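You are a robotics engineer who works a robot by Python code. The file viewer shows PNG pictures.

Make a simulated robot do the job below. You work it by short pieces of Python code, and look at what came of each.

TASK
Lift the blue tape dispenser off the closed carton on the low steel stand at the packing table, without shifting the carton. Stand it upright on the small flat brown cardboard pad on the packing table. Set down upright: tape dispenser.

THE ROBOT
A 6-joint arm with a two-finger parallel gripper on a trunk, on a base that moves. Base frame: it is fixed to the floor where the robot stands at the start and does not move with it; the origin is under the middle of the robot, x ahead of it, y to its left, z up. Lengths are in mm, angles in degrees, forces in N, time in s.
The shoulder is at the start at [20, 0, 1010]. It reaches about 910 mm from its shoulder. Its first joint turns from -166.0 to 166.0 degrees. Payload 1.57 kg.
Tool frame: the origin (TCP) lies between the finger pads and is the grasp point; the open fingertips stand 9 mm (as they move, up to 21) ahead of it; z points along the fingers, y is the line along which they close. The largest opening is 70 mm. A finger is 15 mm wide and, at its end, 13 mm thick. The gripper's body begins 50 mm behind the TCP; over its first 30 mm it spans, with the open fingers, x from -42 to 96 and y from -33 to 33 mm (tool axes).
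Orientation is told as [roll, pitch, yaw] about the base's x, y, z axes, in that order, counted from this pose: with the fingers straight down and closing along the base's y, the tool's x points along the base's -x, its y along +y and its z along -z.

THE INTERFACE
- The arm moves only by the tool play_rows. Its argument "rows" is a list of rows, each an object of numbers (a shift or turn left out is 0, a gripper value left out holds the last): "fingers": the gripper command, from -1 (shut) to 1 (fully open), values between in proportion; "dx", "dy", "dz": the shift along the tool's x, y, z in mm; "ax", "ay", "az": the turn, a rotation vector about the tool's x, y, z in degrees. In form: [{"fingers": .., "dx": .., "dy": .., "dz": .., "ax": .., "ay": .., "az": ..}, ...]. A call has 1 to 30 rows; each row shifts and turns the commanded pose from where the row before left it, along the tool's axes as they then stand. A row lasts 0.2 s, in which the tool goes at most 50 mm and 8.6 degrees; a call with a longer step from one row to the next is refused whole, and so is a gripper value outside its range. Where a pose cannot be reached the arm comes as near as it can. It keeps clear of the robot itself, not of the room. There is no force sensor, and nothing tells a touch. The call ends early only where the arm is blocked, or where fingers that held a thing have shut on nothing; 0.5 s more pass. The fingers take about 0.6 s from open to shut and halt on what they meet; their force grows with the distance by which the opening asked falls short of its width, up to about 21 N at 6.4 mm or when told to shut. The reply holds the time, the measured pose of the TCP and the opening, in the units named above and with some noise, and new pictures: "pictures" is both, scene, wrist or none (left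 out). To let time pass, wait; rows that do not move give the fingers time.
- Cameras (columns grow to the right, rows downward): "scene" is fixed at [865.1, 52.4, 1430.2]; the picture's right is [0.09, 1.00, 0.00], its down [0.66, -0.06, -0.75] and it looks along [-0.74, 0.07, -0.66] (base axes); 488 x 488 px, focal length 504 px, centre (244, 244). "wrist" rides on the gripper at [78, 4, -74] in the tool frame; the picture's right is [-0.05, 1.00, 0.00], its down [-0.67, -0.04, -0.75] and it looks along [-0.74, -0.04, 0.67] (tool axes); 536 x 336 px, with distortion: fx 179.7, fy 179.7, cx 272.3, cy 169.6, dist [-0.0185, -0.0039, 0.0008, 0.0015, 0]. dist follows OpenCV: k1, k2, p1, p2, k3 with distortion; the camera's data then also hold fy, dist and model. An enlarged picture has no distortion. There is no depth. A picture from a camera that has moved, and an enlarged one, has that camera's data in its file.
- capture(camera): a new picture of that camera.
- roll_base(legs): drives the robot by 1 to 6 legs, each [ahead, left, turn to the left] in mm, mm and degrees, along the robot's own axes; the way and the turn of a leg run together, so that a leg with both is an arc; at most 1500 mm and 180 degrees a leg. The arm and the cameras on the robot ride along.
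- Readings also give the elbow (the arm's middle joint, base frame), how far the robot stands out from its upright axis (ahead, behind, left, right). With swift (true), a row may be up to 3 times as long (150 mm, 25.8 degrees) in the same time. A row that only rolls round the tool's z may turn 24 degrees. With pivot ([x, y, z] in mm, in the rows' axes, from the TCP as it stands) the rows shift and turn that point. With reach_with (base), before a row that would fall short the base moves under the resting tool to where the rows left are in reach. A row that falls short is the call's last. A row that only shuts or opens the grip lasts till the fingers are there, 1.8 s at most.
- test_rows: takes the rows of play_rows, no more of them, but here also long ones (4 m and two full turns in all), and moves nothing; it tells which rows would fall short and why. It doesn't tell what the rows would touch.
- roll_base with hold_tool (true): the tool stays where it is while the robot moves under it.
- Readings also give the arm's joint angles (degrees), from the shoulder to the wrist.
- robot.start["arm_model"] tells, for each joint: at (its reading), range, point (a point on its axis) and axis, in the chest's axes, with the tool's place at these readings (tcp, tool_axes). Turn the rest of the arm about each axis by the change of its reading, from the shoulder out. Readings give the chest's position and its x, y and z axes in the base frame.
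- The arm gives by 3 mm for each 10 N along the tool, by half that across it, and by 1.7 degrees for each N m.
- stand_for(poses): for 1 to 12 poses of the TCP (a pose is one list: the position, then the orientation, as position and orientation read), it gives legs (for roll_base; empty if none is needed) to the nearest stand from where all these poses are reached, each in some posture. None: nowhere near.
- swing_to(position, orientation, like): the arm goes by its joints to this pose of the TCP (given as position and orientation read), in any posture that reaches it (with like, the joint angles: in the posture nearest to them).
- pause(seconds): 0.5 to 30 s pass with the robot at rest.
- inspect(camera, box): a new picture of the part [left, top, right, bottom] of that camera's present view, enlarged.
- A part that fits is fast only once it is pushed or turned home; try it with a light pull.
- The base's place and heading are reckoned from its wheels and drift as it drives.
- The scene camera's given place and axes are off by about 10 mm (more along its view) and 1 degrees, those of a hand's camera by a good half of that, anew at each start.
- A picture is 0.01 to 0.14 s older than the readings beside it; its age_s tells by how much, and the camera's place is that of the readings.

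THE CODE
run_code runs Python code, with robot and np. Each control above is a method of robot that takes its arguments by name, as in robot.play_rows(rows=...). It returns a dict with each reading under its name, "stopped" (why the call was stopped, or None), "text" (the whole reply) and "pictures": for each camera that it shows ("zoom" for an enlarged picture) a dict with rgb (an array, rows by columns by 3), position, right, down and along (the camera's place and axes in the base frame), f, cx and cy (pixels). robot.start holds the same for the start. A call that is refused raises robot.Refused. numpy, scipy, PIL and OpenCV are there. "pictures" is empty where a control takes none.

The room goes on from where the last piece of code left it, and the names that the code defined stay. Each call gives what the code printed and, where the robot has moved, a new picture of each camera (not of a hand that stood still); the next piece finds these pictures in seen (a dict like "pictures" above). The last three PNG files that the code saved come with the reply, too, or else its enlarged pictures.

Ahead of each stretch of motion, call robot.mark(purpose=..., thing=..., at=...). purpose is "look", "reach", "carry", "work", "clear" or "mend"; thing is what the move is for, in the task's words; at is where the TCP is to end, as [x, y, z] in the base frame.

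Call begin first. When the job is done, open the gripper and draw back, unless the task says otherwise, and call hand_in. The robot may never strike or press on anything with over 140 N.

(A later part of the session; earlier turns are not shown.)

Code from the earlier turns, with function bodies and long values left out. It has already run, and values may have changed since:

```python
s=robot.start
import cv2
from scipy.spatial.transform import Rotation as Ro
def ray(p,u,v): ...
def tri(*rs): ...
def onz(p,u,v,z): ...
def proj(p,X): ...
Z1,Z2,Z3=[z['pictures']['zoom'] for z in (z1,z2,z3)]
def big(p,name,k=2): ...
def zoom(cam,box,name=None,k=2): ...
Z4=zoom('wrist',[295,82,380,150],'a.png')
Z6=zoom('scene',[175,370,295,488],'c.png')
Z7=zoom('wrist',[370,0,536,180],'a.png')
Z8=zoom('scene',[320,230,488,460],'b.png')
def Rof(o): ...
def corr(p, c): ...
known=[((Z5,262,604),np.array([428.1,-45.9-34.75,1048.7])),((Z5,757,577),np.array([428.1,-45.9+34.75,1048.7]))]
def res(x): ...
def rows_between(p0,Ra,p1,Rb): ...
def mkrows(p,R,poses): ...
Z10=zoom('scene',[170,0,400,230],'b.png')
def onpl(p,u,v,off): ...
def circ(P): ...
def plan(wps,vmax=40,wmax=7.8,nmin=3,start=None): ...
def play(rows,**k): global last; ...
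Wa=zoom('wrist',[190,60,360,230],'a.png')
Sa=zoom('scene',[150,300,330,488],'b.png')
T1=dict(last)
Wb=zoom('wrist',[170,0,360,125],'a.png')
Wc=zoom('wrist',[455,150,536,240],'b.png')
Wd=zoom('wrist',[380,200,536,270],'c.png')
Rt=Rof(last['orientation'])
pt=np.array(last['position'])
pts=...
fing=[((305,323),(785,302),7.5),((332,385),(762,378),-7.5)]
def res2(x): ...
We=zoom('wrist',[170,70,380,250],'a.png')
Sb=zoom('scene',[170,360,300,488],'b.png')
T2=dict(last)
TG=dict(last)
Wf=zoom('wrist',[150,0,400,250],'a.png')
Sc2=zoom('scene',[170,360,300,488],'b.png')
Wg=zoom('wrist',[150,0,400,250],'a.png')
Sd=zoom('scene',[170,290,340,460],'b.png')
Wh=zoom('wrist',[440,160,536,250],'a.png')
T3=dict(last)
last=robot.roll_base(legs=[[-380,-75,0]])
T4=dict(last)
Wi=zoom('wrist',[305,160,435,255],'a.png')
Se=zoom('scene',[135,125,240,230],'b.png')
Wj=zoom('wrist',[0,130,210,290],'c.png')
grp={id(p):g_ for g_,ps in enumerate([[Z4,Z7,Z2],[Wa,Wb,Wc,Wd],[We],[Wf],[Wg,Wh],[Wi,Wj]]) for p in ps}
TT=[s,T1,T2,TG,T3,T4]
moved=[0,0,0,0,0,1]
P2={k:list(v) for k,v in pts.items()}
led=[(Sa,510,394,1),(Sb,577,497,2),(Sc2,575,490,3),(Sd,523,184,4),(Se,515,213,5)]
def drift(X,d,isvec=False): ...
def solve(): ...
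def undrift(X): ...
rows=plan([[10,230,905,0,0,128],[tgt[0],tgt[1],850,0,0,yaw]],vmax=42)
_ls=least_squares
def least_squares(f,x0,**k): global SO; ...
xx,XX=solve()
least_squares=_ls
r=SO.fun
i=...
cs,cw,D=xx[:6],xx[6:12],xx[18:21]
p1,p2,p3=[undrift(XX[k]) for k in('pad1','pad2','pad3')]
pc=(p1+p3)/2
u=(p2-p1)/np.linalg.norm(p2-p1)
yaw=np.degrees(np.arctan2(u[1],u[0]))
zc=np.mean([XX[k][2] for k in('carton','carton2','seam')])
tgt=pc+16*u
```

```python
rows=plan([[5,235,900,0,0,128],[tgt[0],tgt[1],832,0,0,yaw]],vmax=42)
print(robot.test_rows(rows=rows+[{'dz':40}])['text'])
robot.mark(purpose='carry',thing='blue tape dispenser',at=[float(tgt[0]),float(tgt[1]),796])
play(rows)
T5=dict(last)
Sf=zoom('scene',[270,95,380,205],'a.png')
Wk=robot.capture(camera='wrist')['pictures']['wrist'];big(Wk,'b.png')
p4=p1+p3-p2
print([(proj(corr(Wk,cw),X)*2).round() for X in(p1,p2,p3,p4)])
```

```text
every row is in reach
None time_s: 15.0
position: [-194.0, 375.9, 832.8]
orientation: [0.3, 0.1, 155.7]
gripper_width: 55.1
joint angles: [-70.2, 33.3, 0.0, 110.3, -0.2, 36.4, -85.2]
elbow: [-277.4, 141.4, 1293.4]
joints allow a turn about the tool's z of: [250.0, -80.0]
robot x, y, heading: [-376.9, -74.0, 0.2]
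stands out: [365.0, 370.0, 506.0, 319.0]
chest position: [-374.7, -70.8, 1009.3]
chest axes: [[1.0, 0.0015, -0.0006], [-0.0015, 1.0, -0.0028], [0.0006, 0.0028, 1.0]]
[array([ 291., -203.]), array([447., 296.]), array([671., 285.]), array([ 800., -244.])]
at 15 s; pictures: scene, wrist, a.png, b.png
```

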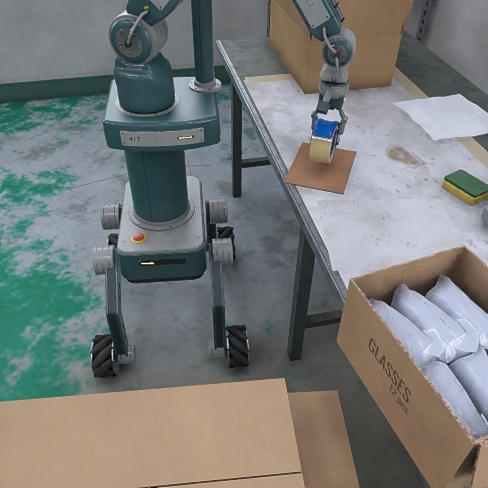

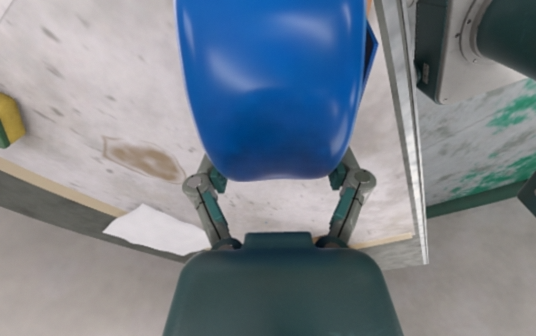

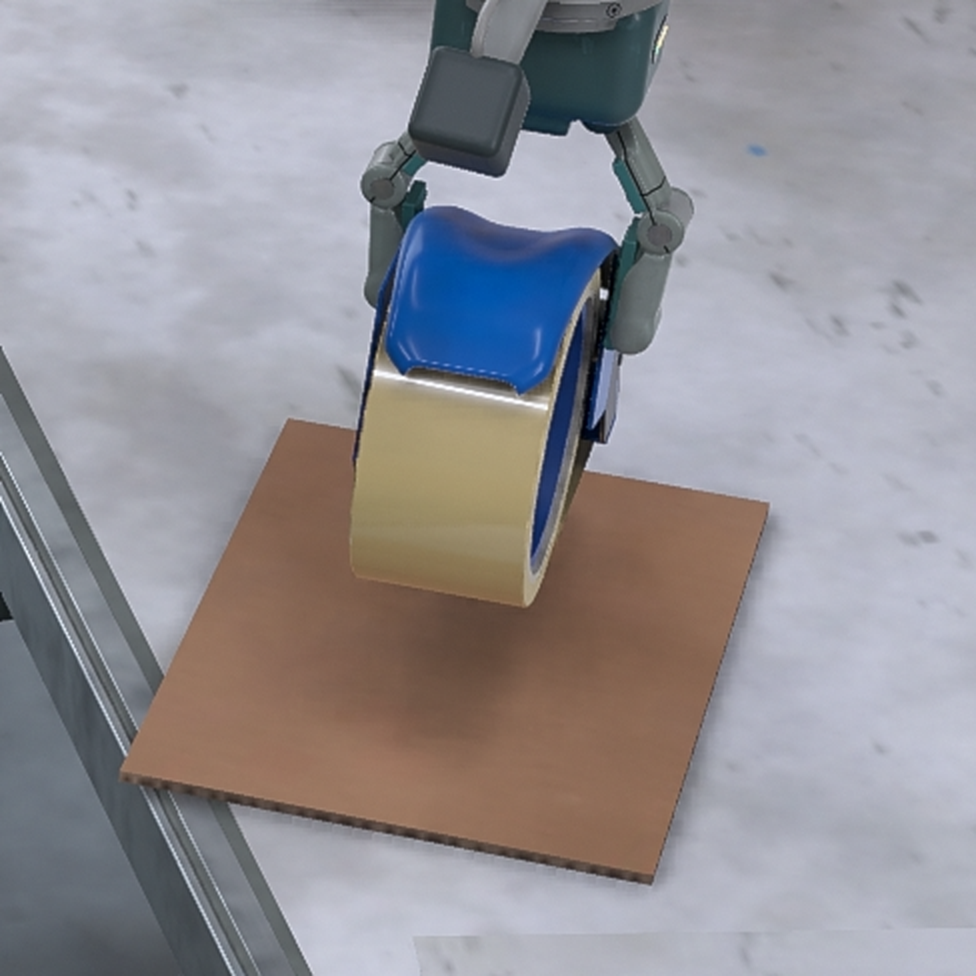

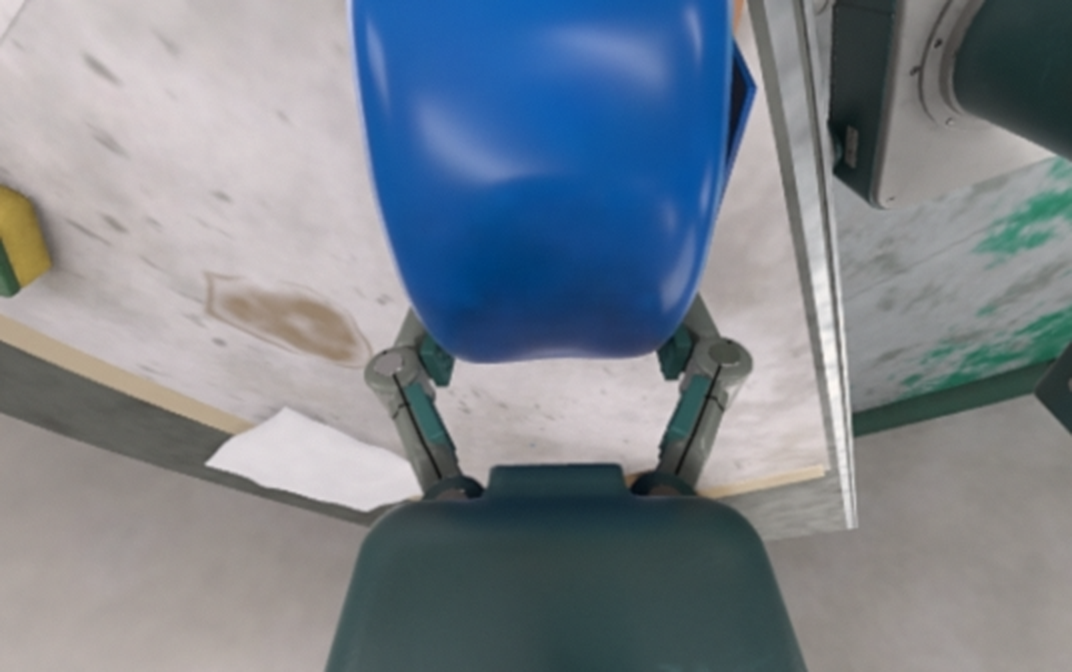

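```python
R5=Rof(T5['orientation']);p5=np.array(T5['position'])
for v in([0,0,0],[0,-34,14],[0,34,14],xx[21:24],[39,0,74],[16,0,110]):print(v,(proj(corr(Sf,cs),drift(p5+R5@np.array(v),D))*2).round())
Wl=zoom('wrist',[20,10,210,260],'a.png')
Sg=zoom('scene',[350,90,470,210],'b.png')
```

```text
[0, 0, 0] [521. 270.]
[0, -34, 14] [636. 336.]
[0, 34, 14] [395. 295.]
[  6.45234931 -31.47363592 -75.08786185] [670.  45.]
[39, 0, 74] [461. 571.]
[16, 0, 110] [463. 636.]
at 15 s; pictures: a.png, b.png
```

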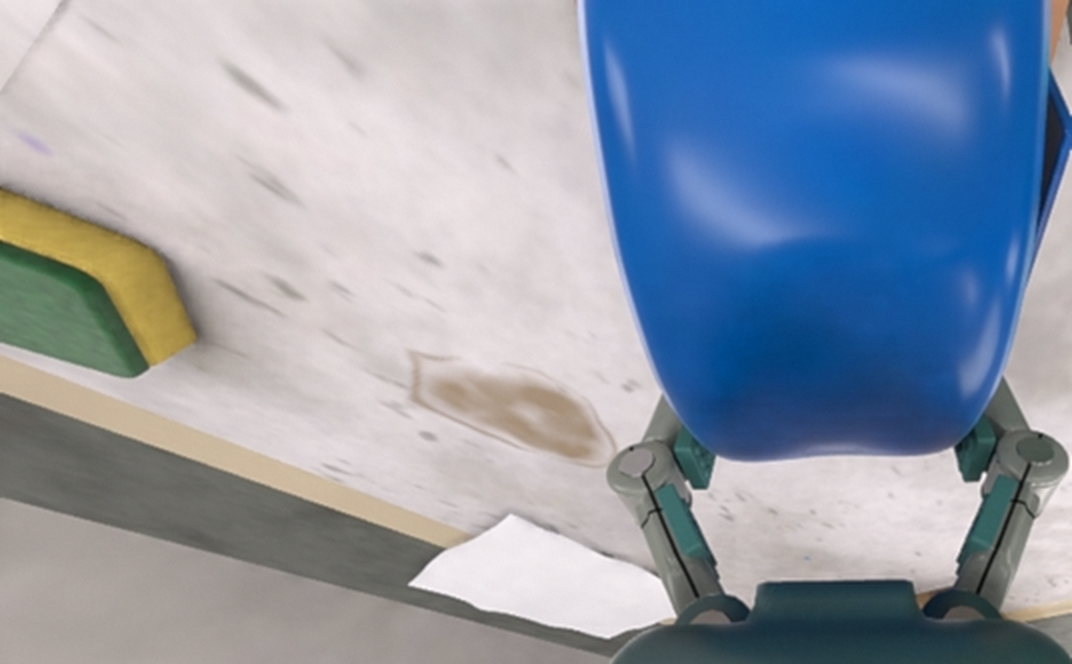

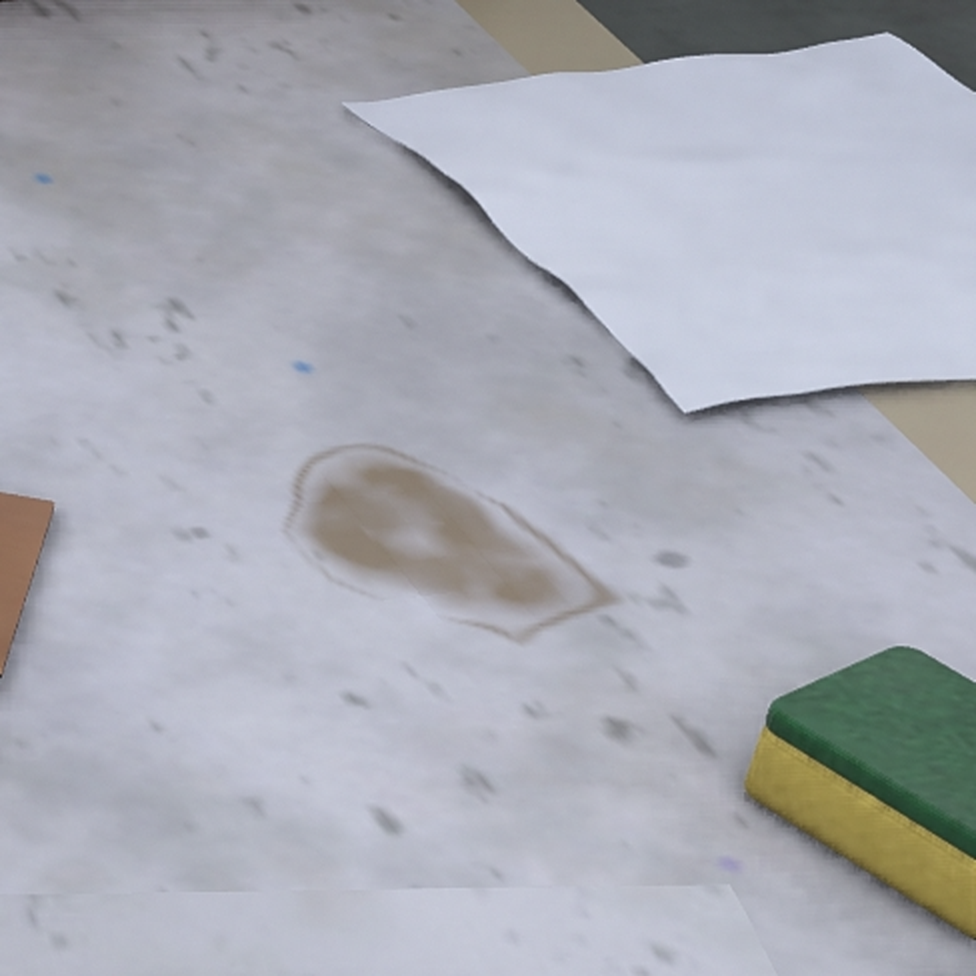

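```python
for a,b in[((670,559),(428,436)),((354,698),(429,260)),((386,820),(251,85)),((730,864),(34,143)),((617,729),(287,289)),((520,638),(414,356)),((198,533),(630,385))]:
    o,d=ray(corr(Wl,cw),b[0]/2,b[1]/2)
    print(tri(ray(corr(Sg,cs),a[0]/2,a[1]/2),(drift(o,D),drift(d,D,True))))
```

```text
(array([-206.4,  671.2,  718.9]), [1.0, 1.0])
(array([-137.6,  542.8,  719.1]), [0.9, 0.9])
(array([-74.1, 531.8, 719. ]), [0.5, 0.5])
(array([-44.4, 627.2, 718.4]), [0.6, 0.6])
(array([-115. ,  619.1,  718.4]), [0.8, 0.8])
(array([-164.7,  605.8,  720. ]), [1.2, 1.2])
(array([-235.7,  521.5,  717.6]), [0.1, 0.1])
at 15 s; pictures: none, as the robot has not moved
```

```python
robot.mark(purpose='carry',thing='blue tape dispenser',at=[-195,375,795.5])
play([{'dz':d} for d in(8,12,9,5,3)])
Sh=zoom('scene',[270,95,380,205],'a.png')
Wm=zoom('wrist',[20,10,210,260],'b.png')
```

```text
None time_s: 16.4
position: [-195.4, 373.5, 796.2]
orientation: [0.3, 0.2, 155.7]
gripper_width: 55.1
joint angles: [-70.3, 37.7, 0.0, 110.3, -0.2, 32.0, -85.2]
elbow: [-272.6, 165.4, 1275.3]
joints allow a turn about the tool's z of: [250.0, -80.0]
robot x, y, heading: [-376.8, -73.9, 0.2]
stands out: [365.0, 370.0, 505.0, 319.0]
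chest position: [-374.6, -70.8, 1009.3]
chest axes: [[1.0, 0.0014, -0.0006], [-0.0014, 1.0, -0.0029], [0.0006, 0.0029, 1.0]]
at 16 s; pictures: scene, wrist, a.png, b.png
```

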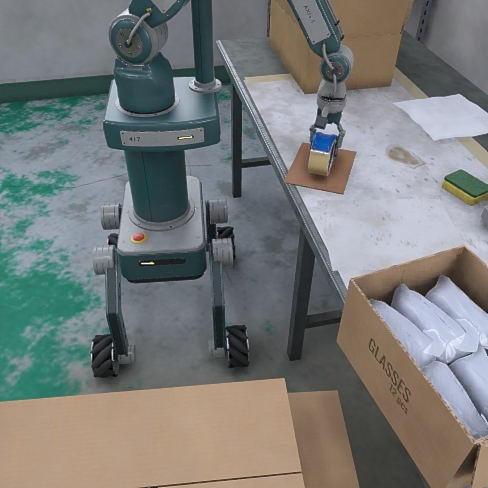

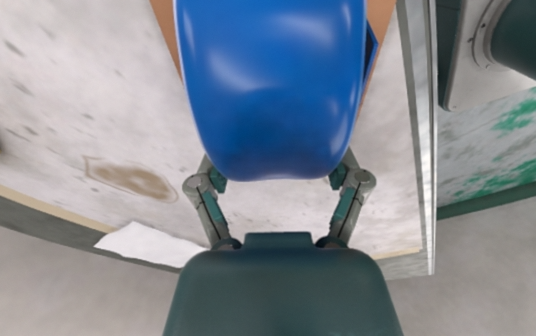

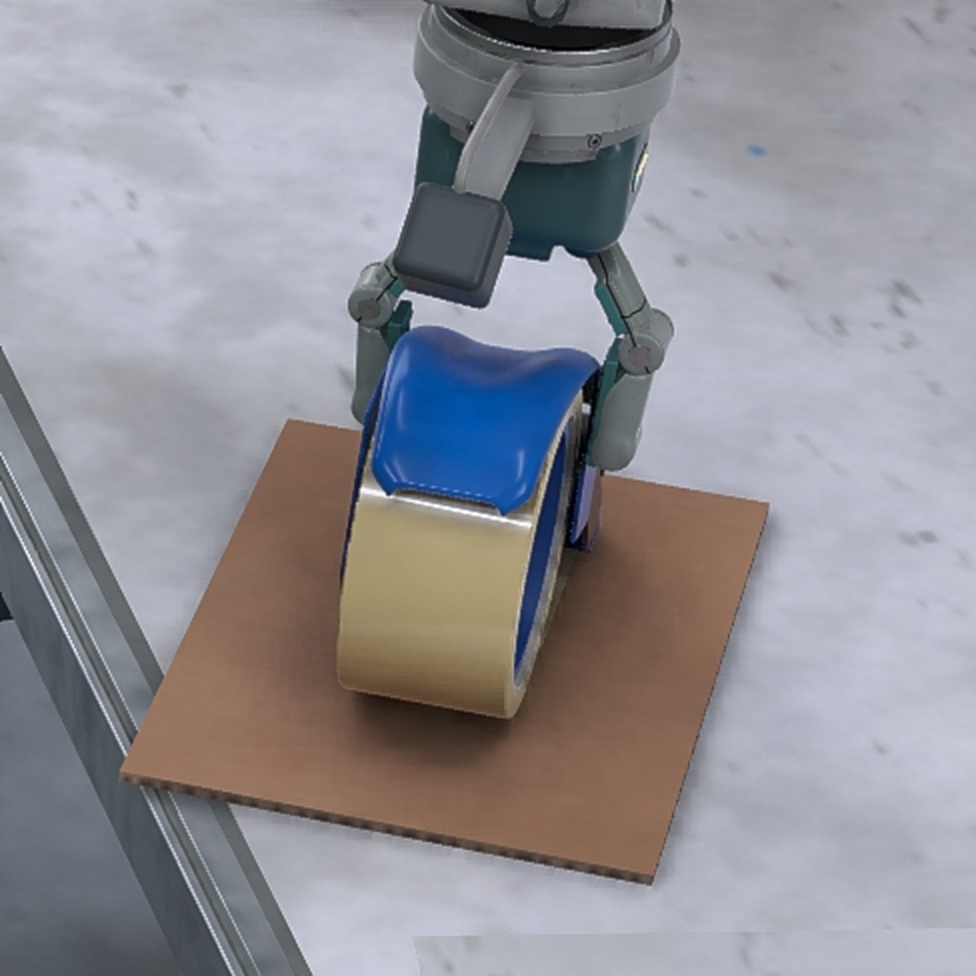

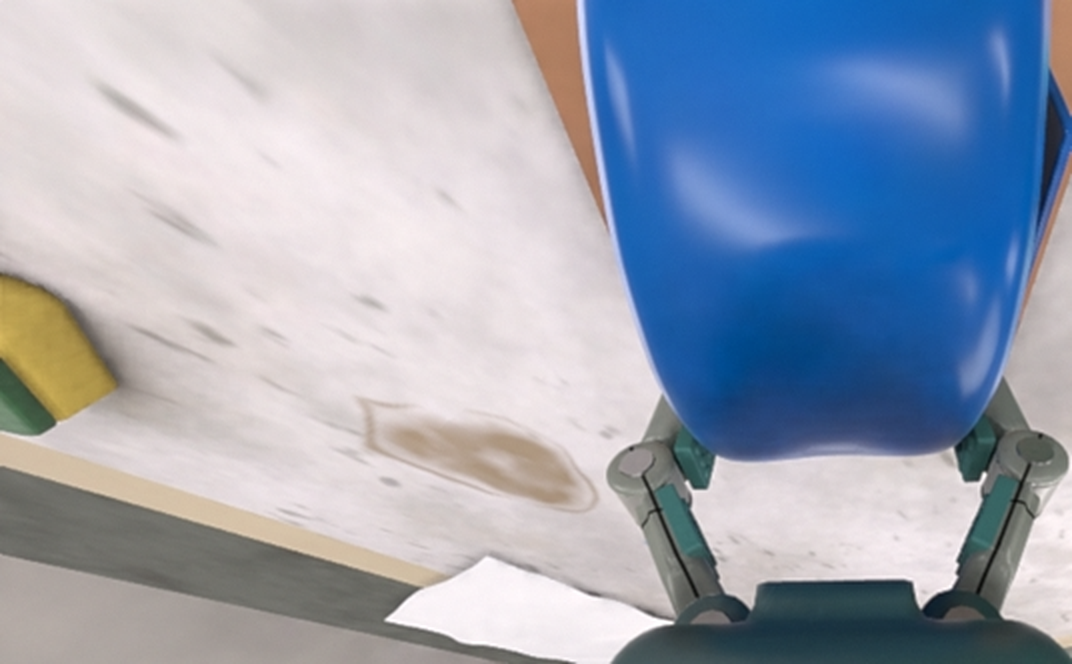

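```python
def shift(A,B,c,h=22):
    a=cv2.cvtColor(A['rgb'],cv2.COLOR_RGB2GRAY).astype(np.float32);b=cv2.cvtColor(B['rgb'],cv2.COLOR_RGB2GRAY).astype(np.float32)
    a=cv2.resize(a,None,fx=4,fy=4,interpolation=cv2.INTER_CUBIC);b=cv2.resize(b,None,fx=4,fy=4,interpolation=cv2.INTER_CUBIC)
    x,y,h=c[0]*2,c[1]*2,h*2
    m=cv2.matchTemplate(b,a[y-h:y+h,x-h:x+h],cv2.TM_CCOEFF_NORMED);_,v,_,lo=cv2.minMaxLoc(m)
    return (np.array(lo)+h-[x,y])/2,round(v,2)
q=corr(Sf,cs)
for c,v in(((660,235),[8,-38,-18]),((525,390),[72,-22,-20]),((525,598),[62,-24,66]),((600,435),[-48,-28,72])):
    X=drift(p5+R5@np.array(v),D)
    print(shift(Sf,Sh,c),((proj(q,X+R5@[0,0,37])-proj(q,X))*2).round(1))
print(shift(Wl,Wm,(1045,110)),shift(Wl,Wm,(715,450)))
```

```text
(array([-19.5, 121. ]), 0.94) [-19.6 120.7]
(array([-15. , 118.5]), 0.97) [-18.1 123. ]
(array([-17.5, 111.5]), 0.91) [-16.7 111.5]
(array([ 60. , -72.5]), 0.83) [-17.2 108.1]
(array([ 0. , -0.5]), 0.95) (array([0., 0.]), 1.0)
at 16 s; pictures: none, as the robot has not moved
```

```python
robot.mark(purpose='clear',thing='blue tape dispenser',at=[-195,374,794])
play([{'dz':2.2},{},{'fingers':1}])
Si=zoom('scene',[270,95,380,205],'a.png')
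for c in((470,245),(505,508),(508,708)):print(shift(Sh,Si,c))
```

```text
None time_s: 17.3
position: [-195.7, 373.8, 794.1]
orientation: [-0.1, 0.0, 155.7]
gripper_width: 69.8
joint angles: [-70.2, 38.0, 0.0, 110.5, 0.0, 31.3, -85.4]
elbow: [-269.7, 163.4, 1270.2]
joints allow a turn about the tool's z of: [250.0, -80.0]
robot x, y, heading: [-376.8, -74.0, 0.2]
stands out: [365.0, 371.0, 504.0, 319.0]
chest position: [-374.7, -71.0, 1009.3]
chest axes: [[1.0, 0.0014, -0.0006], [-0.0014, 1.0, -0.0026], [0.0006, 0.0026, 1.0]]
(array([-4. ,  9.5]), 0.99)
(array([0.5, 1. ]), 0.99)
(array([0. , 0.5]), 0.99)
at 17 s; pictures: scene, wrist, a.png
```

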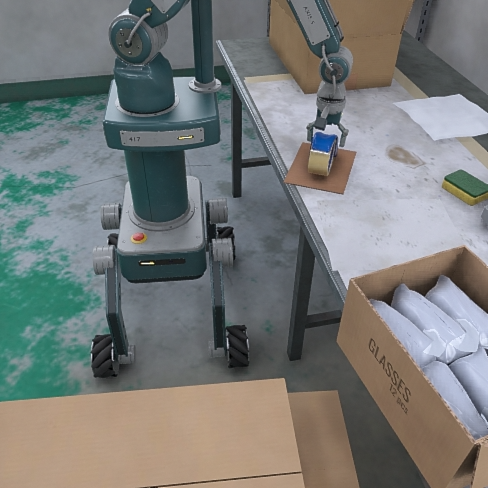

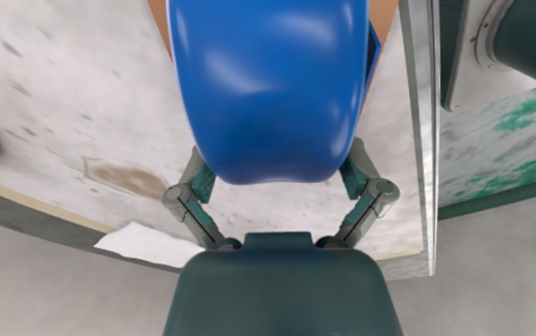

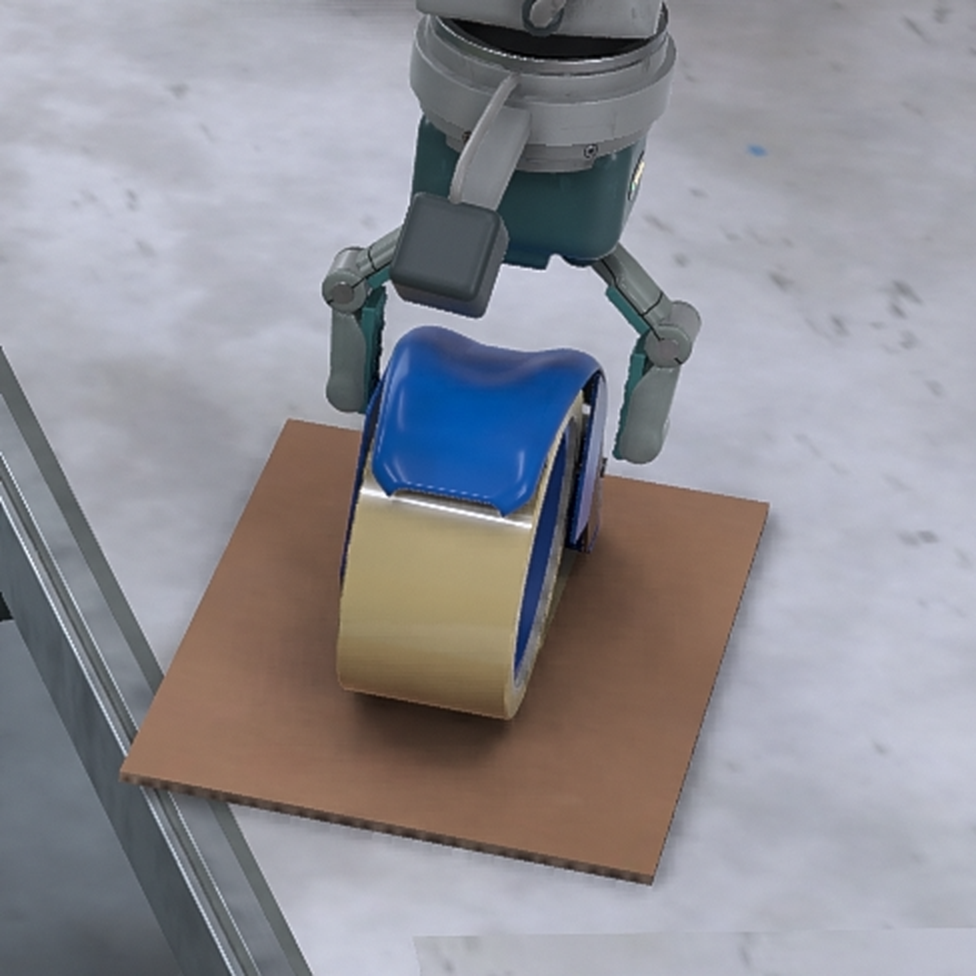

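```python
robot.mark(purpose='clear',thing='blue tape dispenser',at=[-195.7,373.8,944])
play([{'dz':-d} for d in(12,26,36,36,26,14)])
Sj=zoom('scene',[270,95,380,205],'a.png')
print(shift(Si,Sj,(505,508)),shift(Sf,Sj,(652,878)))
Sk=zoom('scene',[175,370,295,488],'b.png')
print('carton corner shift',shift(Z6,Sk,(888,84)))
```

```text
None time_s: 18.9
position: [-195.5, 373.4, 944.2]
orientation: [-0.1, 0.0, 155.7]
gripper_width: 69.8
joint angles: [-70.3, 21.8, 0.0, 107.3, 0.0, 50.6, -85.3]
elbow: [-299.1, 82.4, 1333.5]
joints allow a turn about the tool's z of: [250.0, -80.0]
robot x, y, heading: [-376.8, -74.0, 0.2]
stands out: [365.0, 371.0, 502.0, 319.0]
chest position: [-374.8, -71.3, 1009.3]
chest axes: [[1.0, 0.0014, -0.0005], [-0.0014, 1.0, -0.0023], [0.0005, 0.0023, 1.0]]
(array([0., 0.]), 1.0) (array([0., 0.]), 1.0)
carton corner shift (array([0., 0.]), 1.0)
at 19 s; pictures: scene, wrist, a.png, b.png
```

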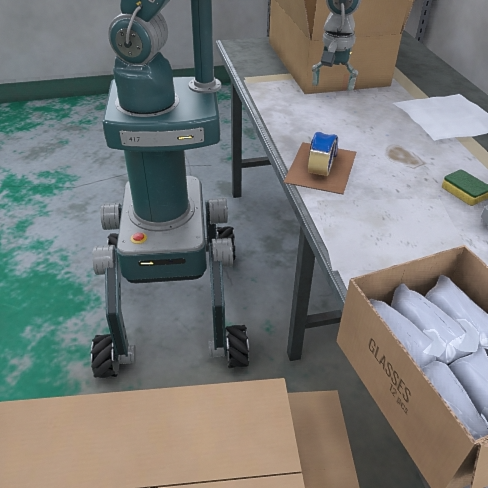

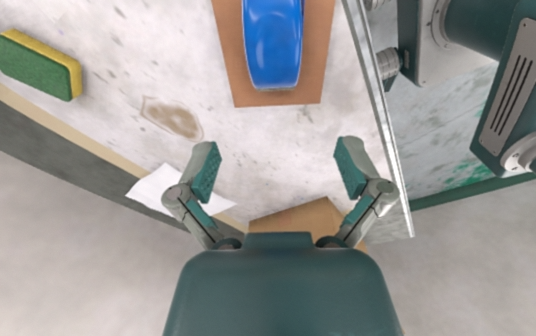

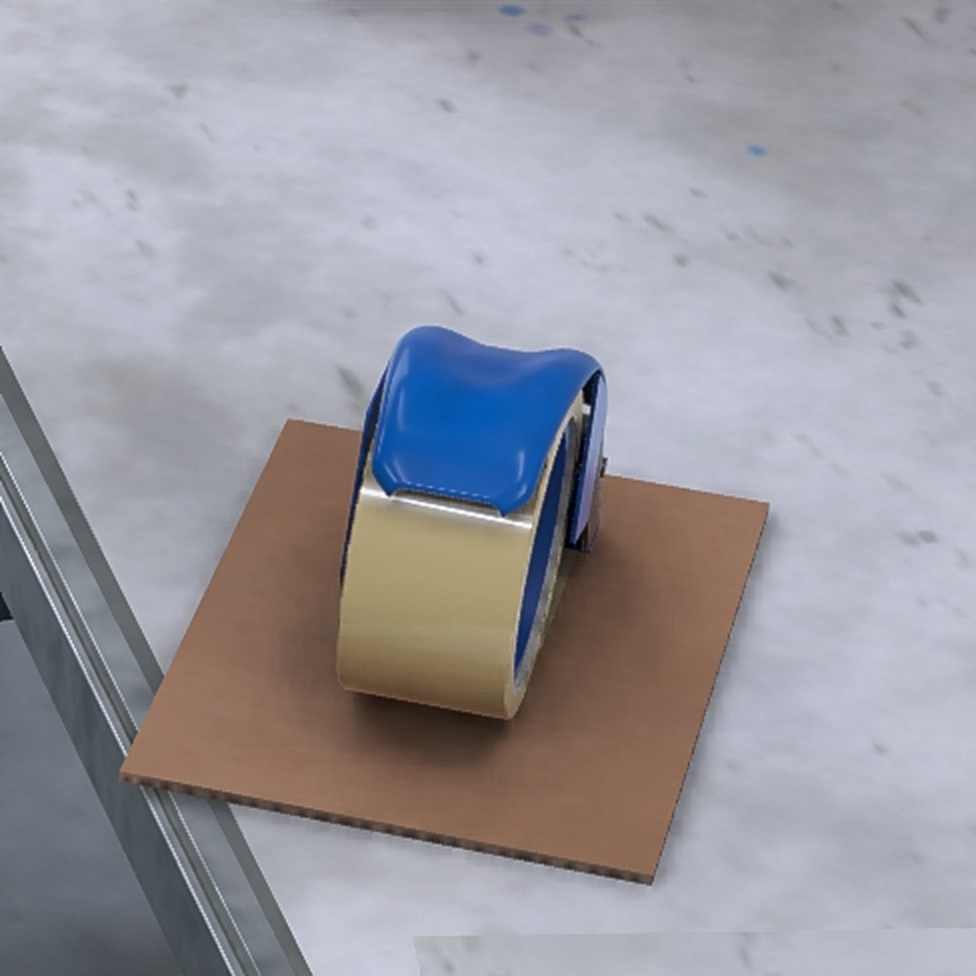

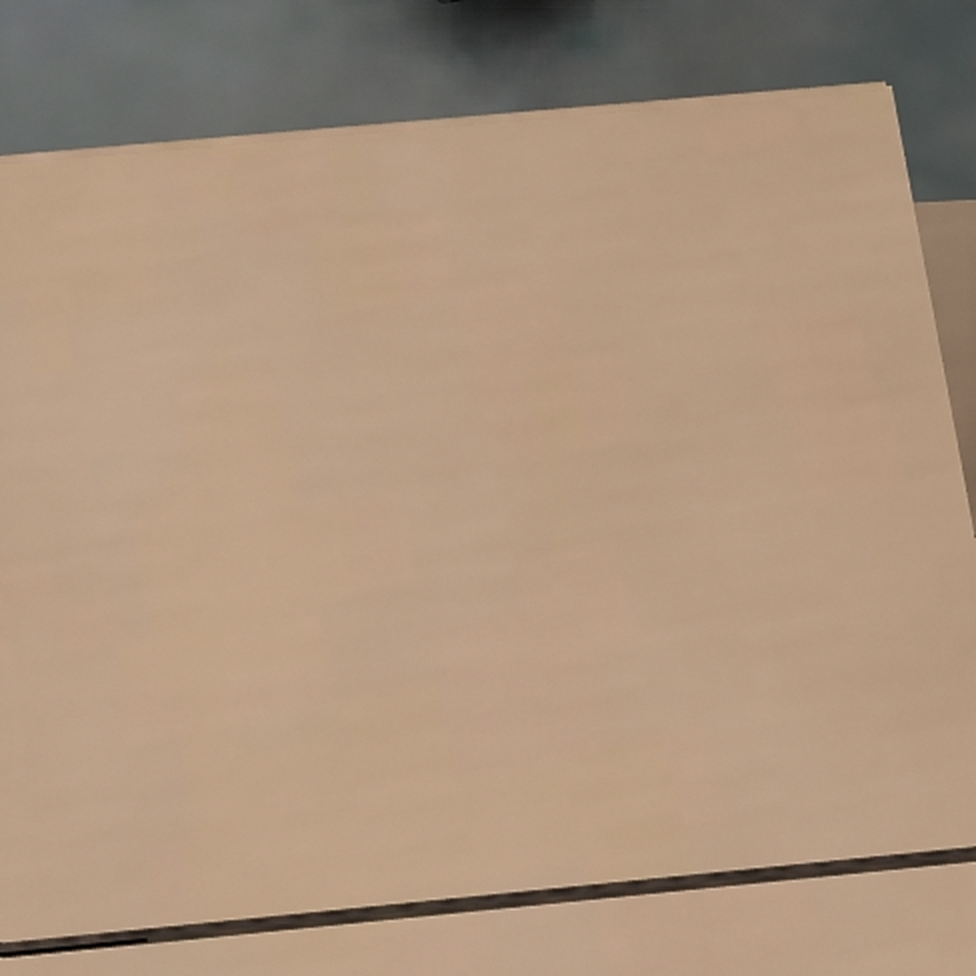

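Request:
hand_in()

```text
Handed in.
```

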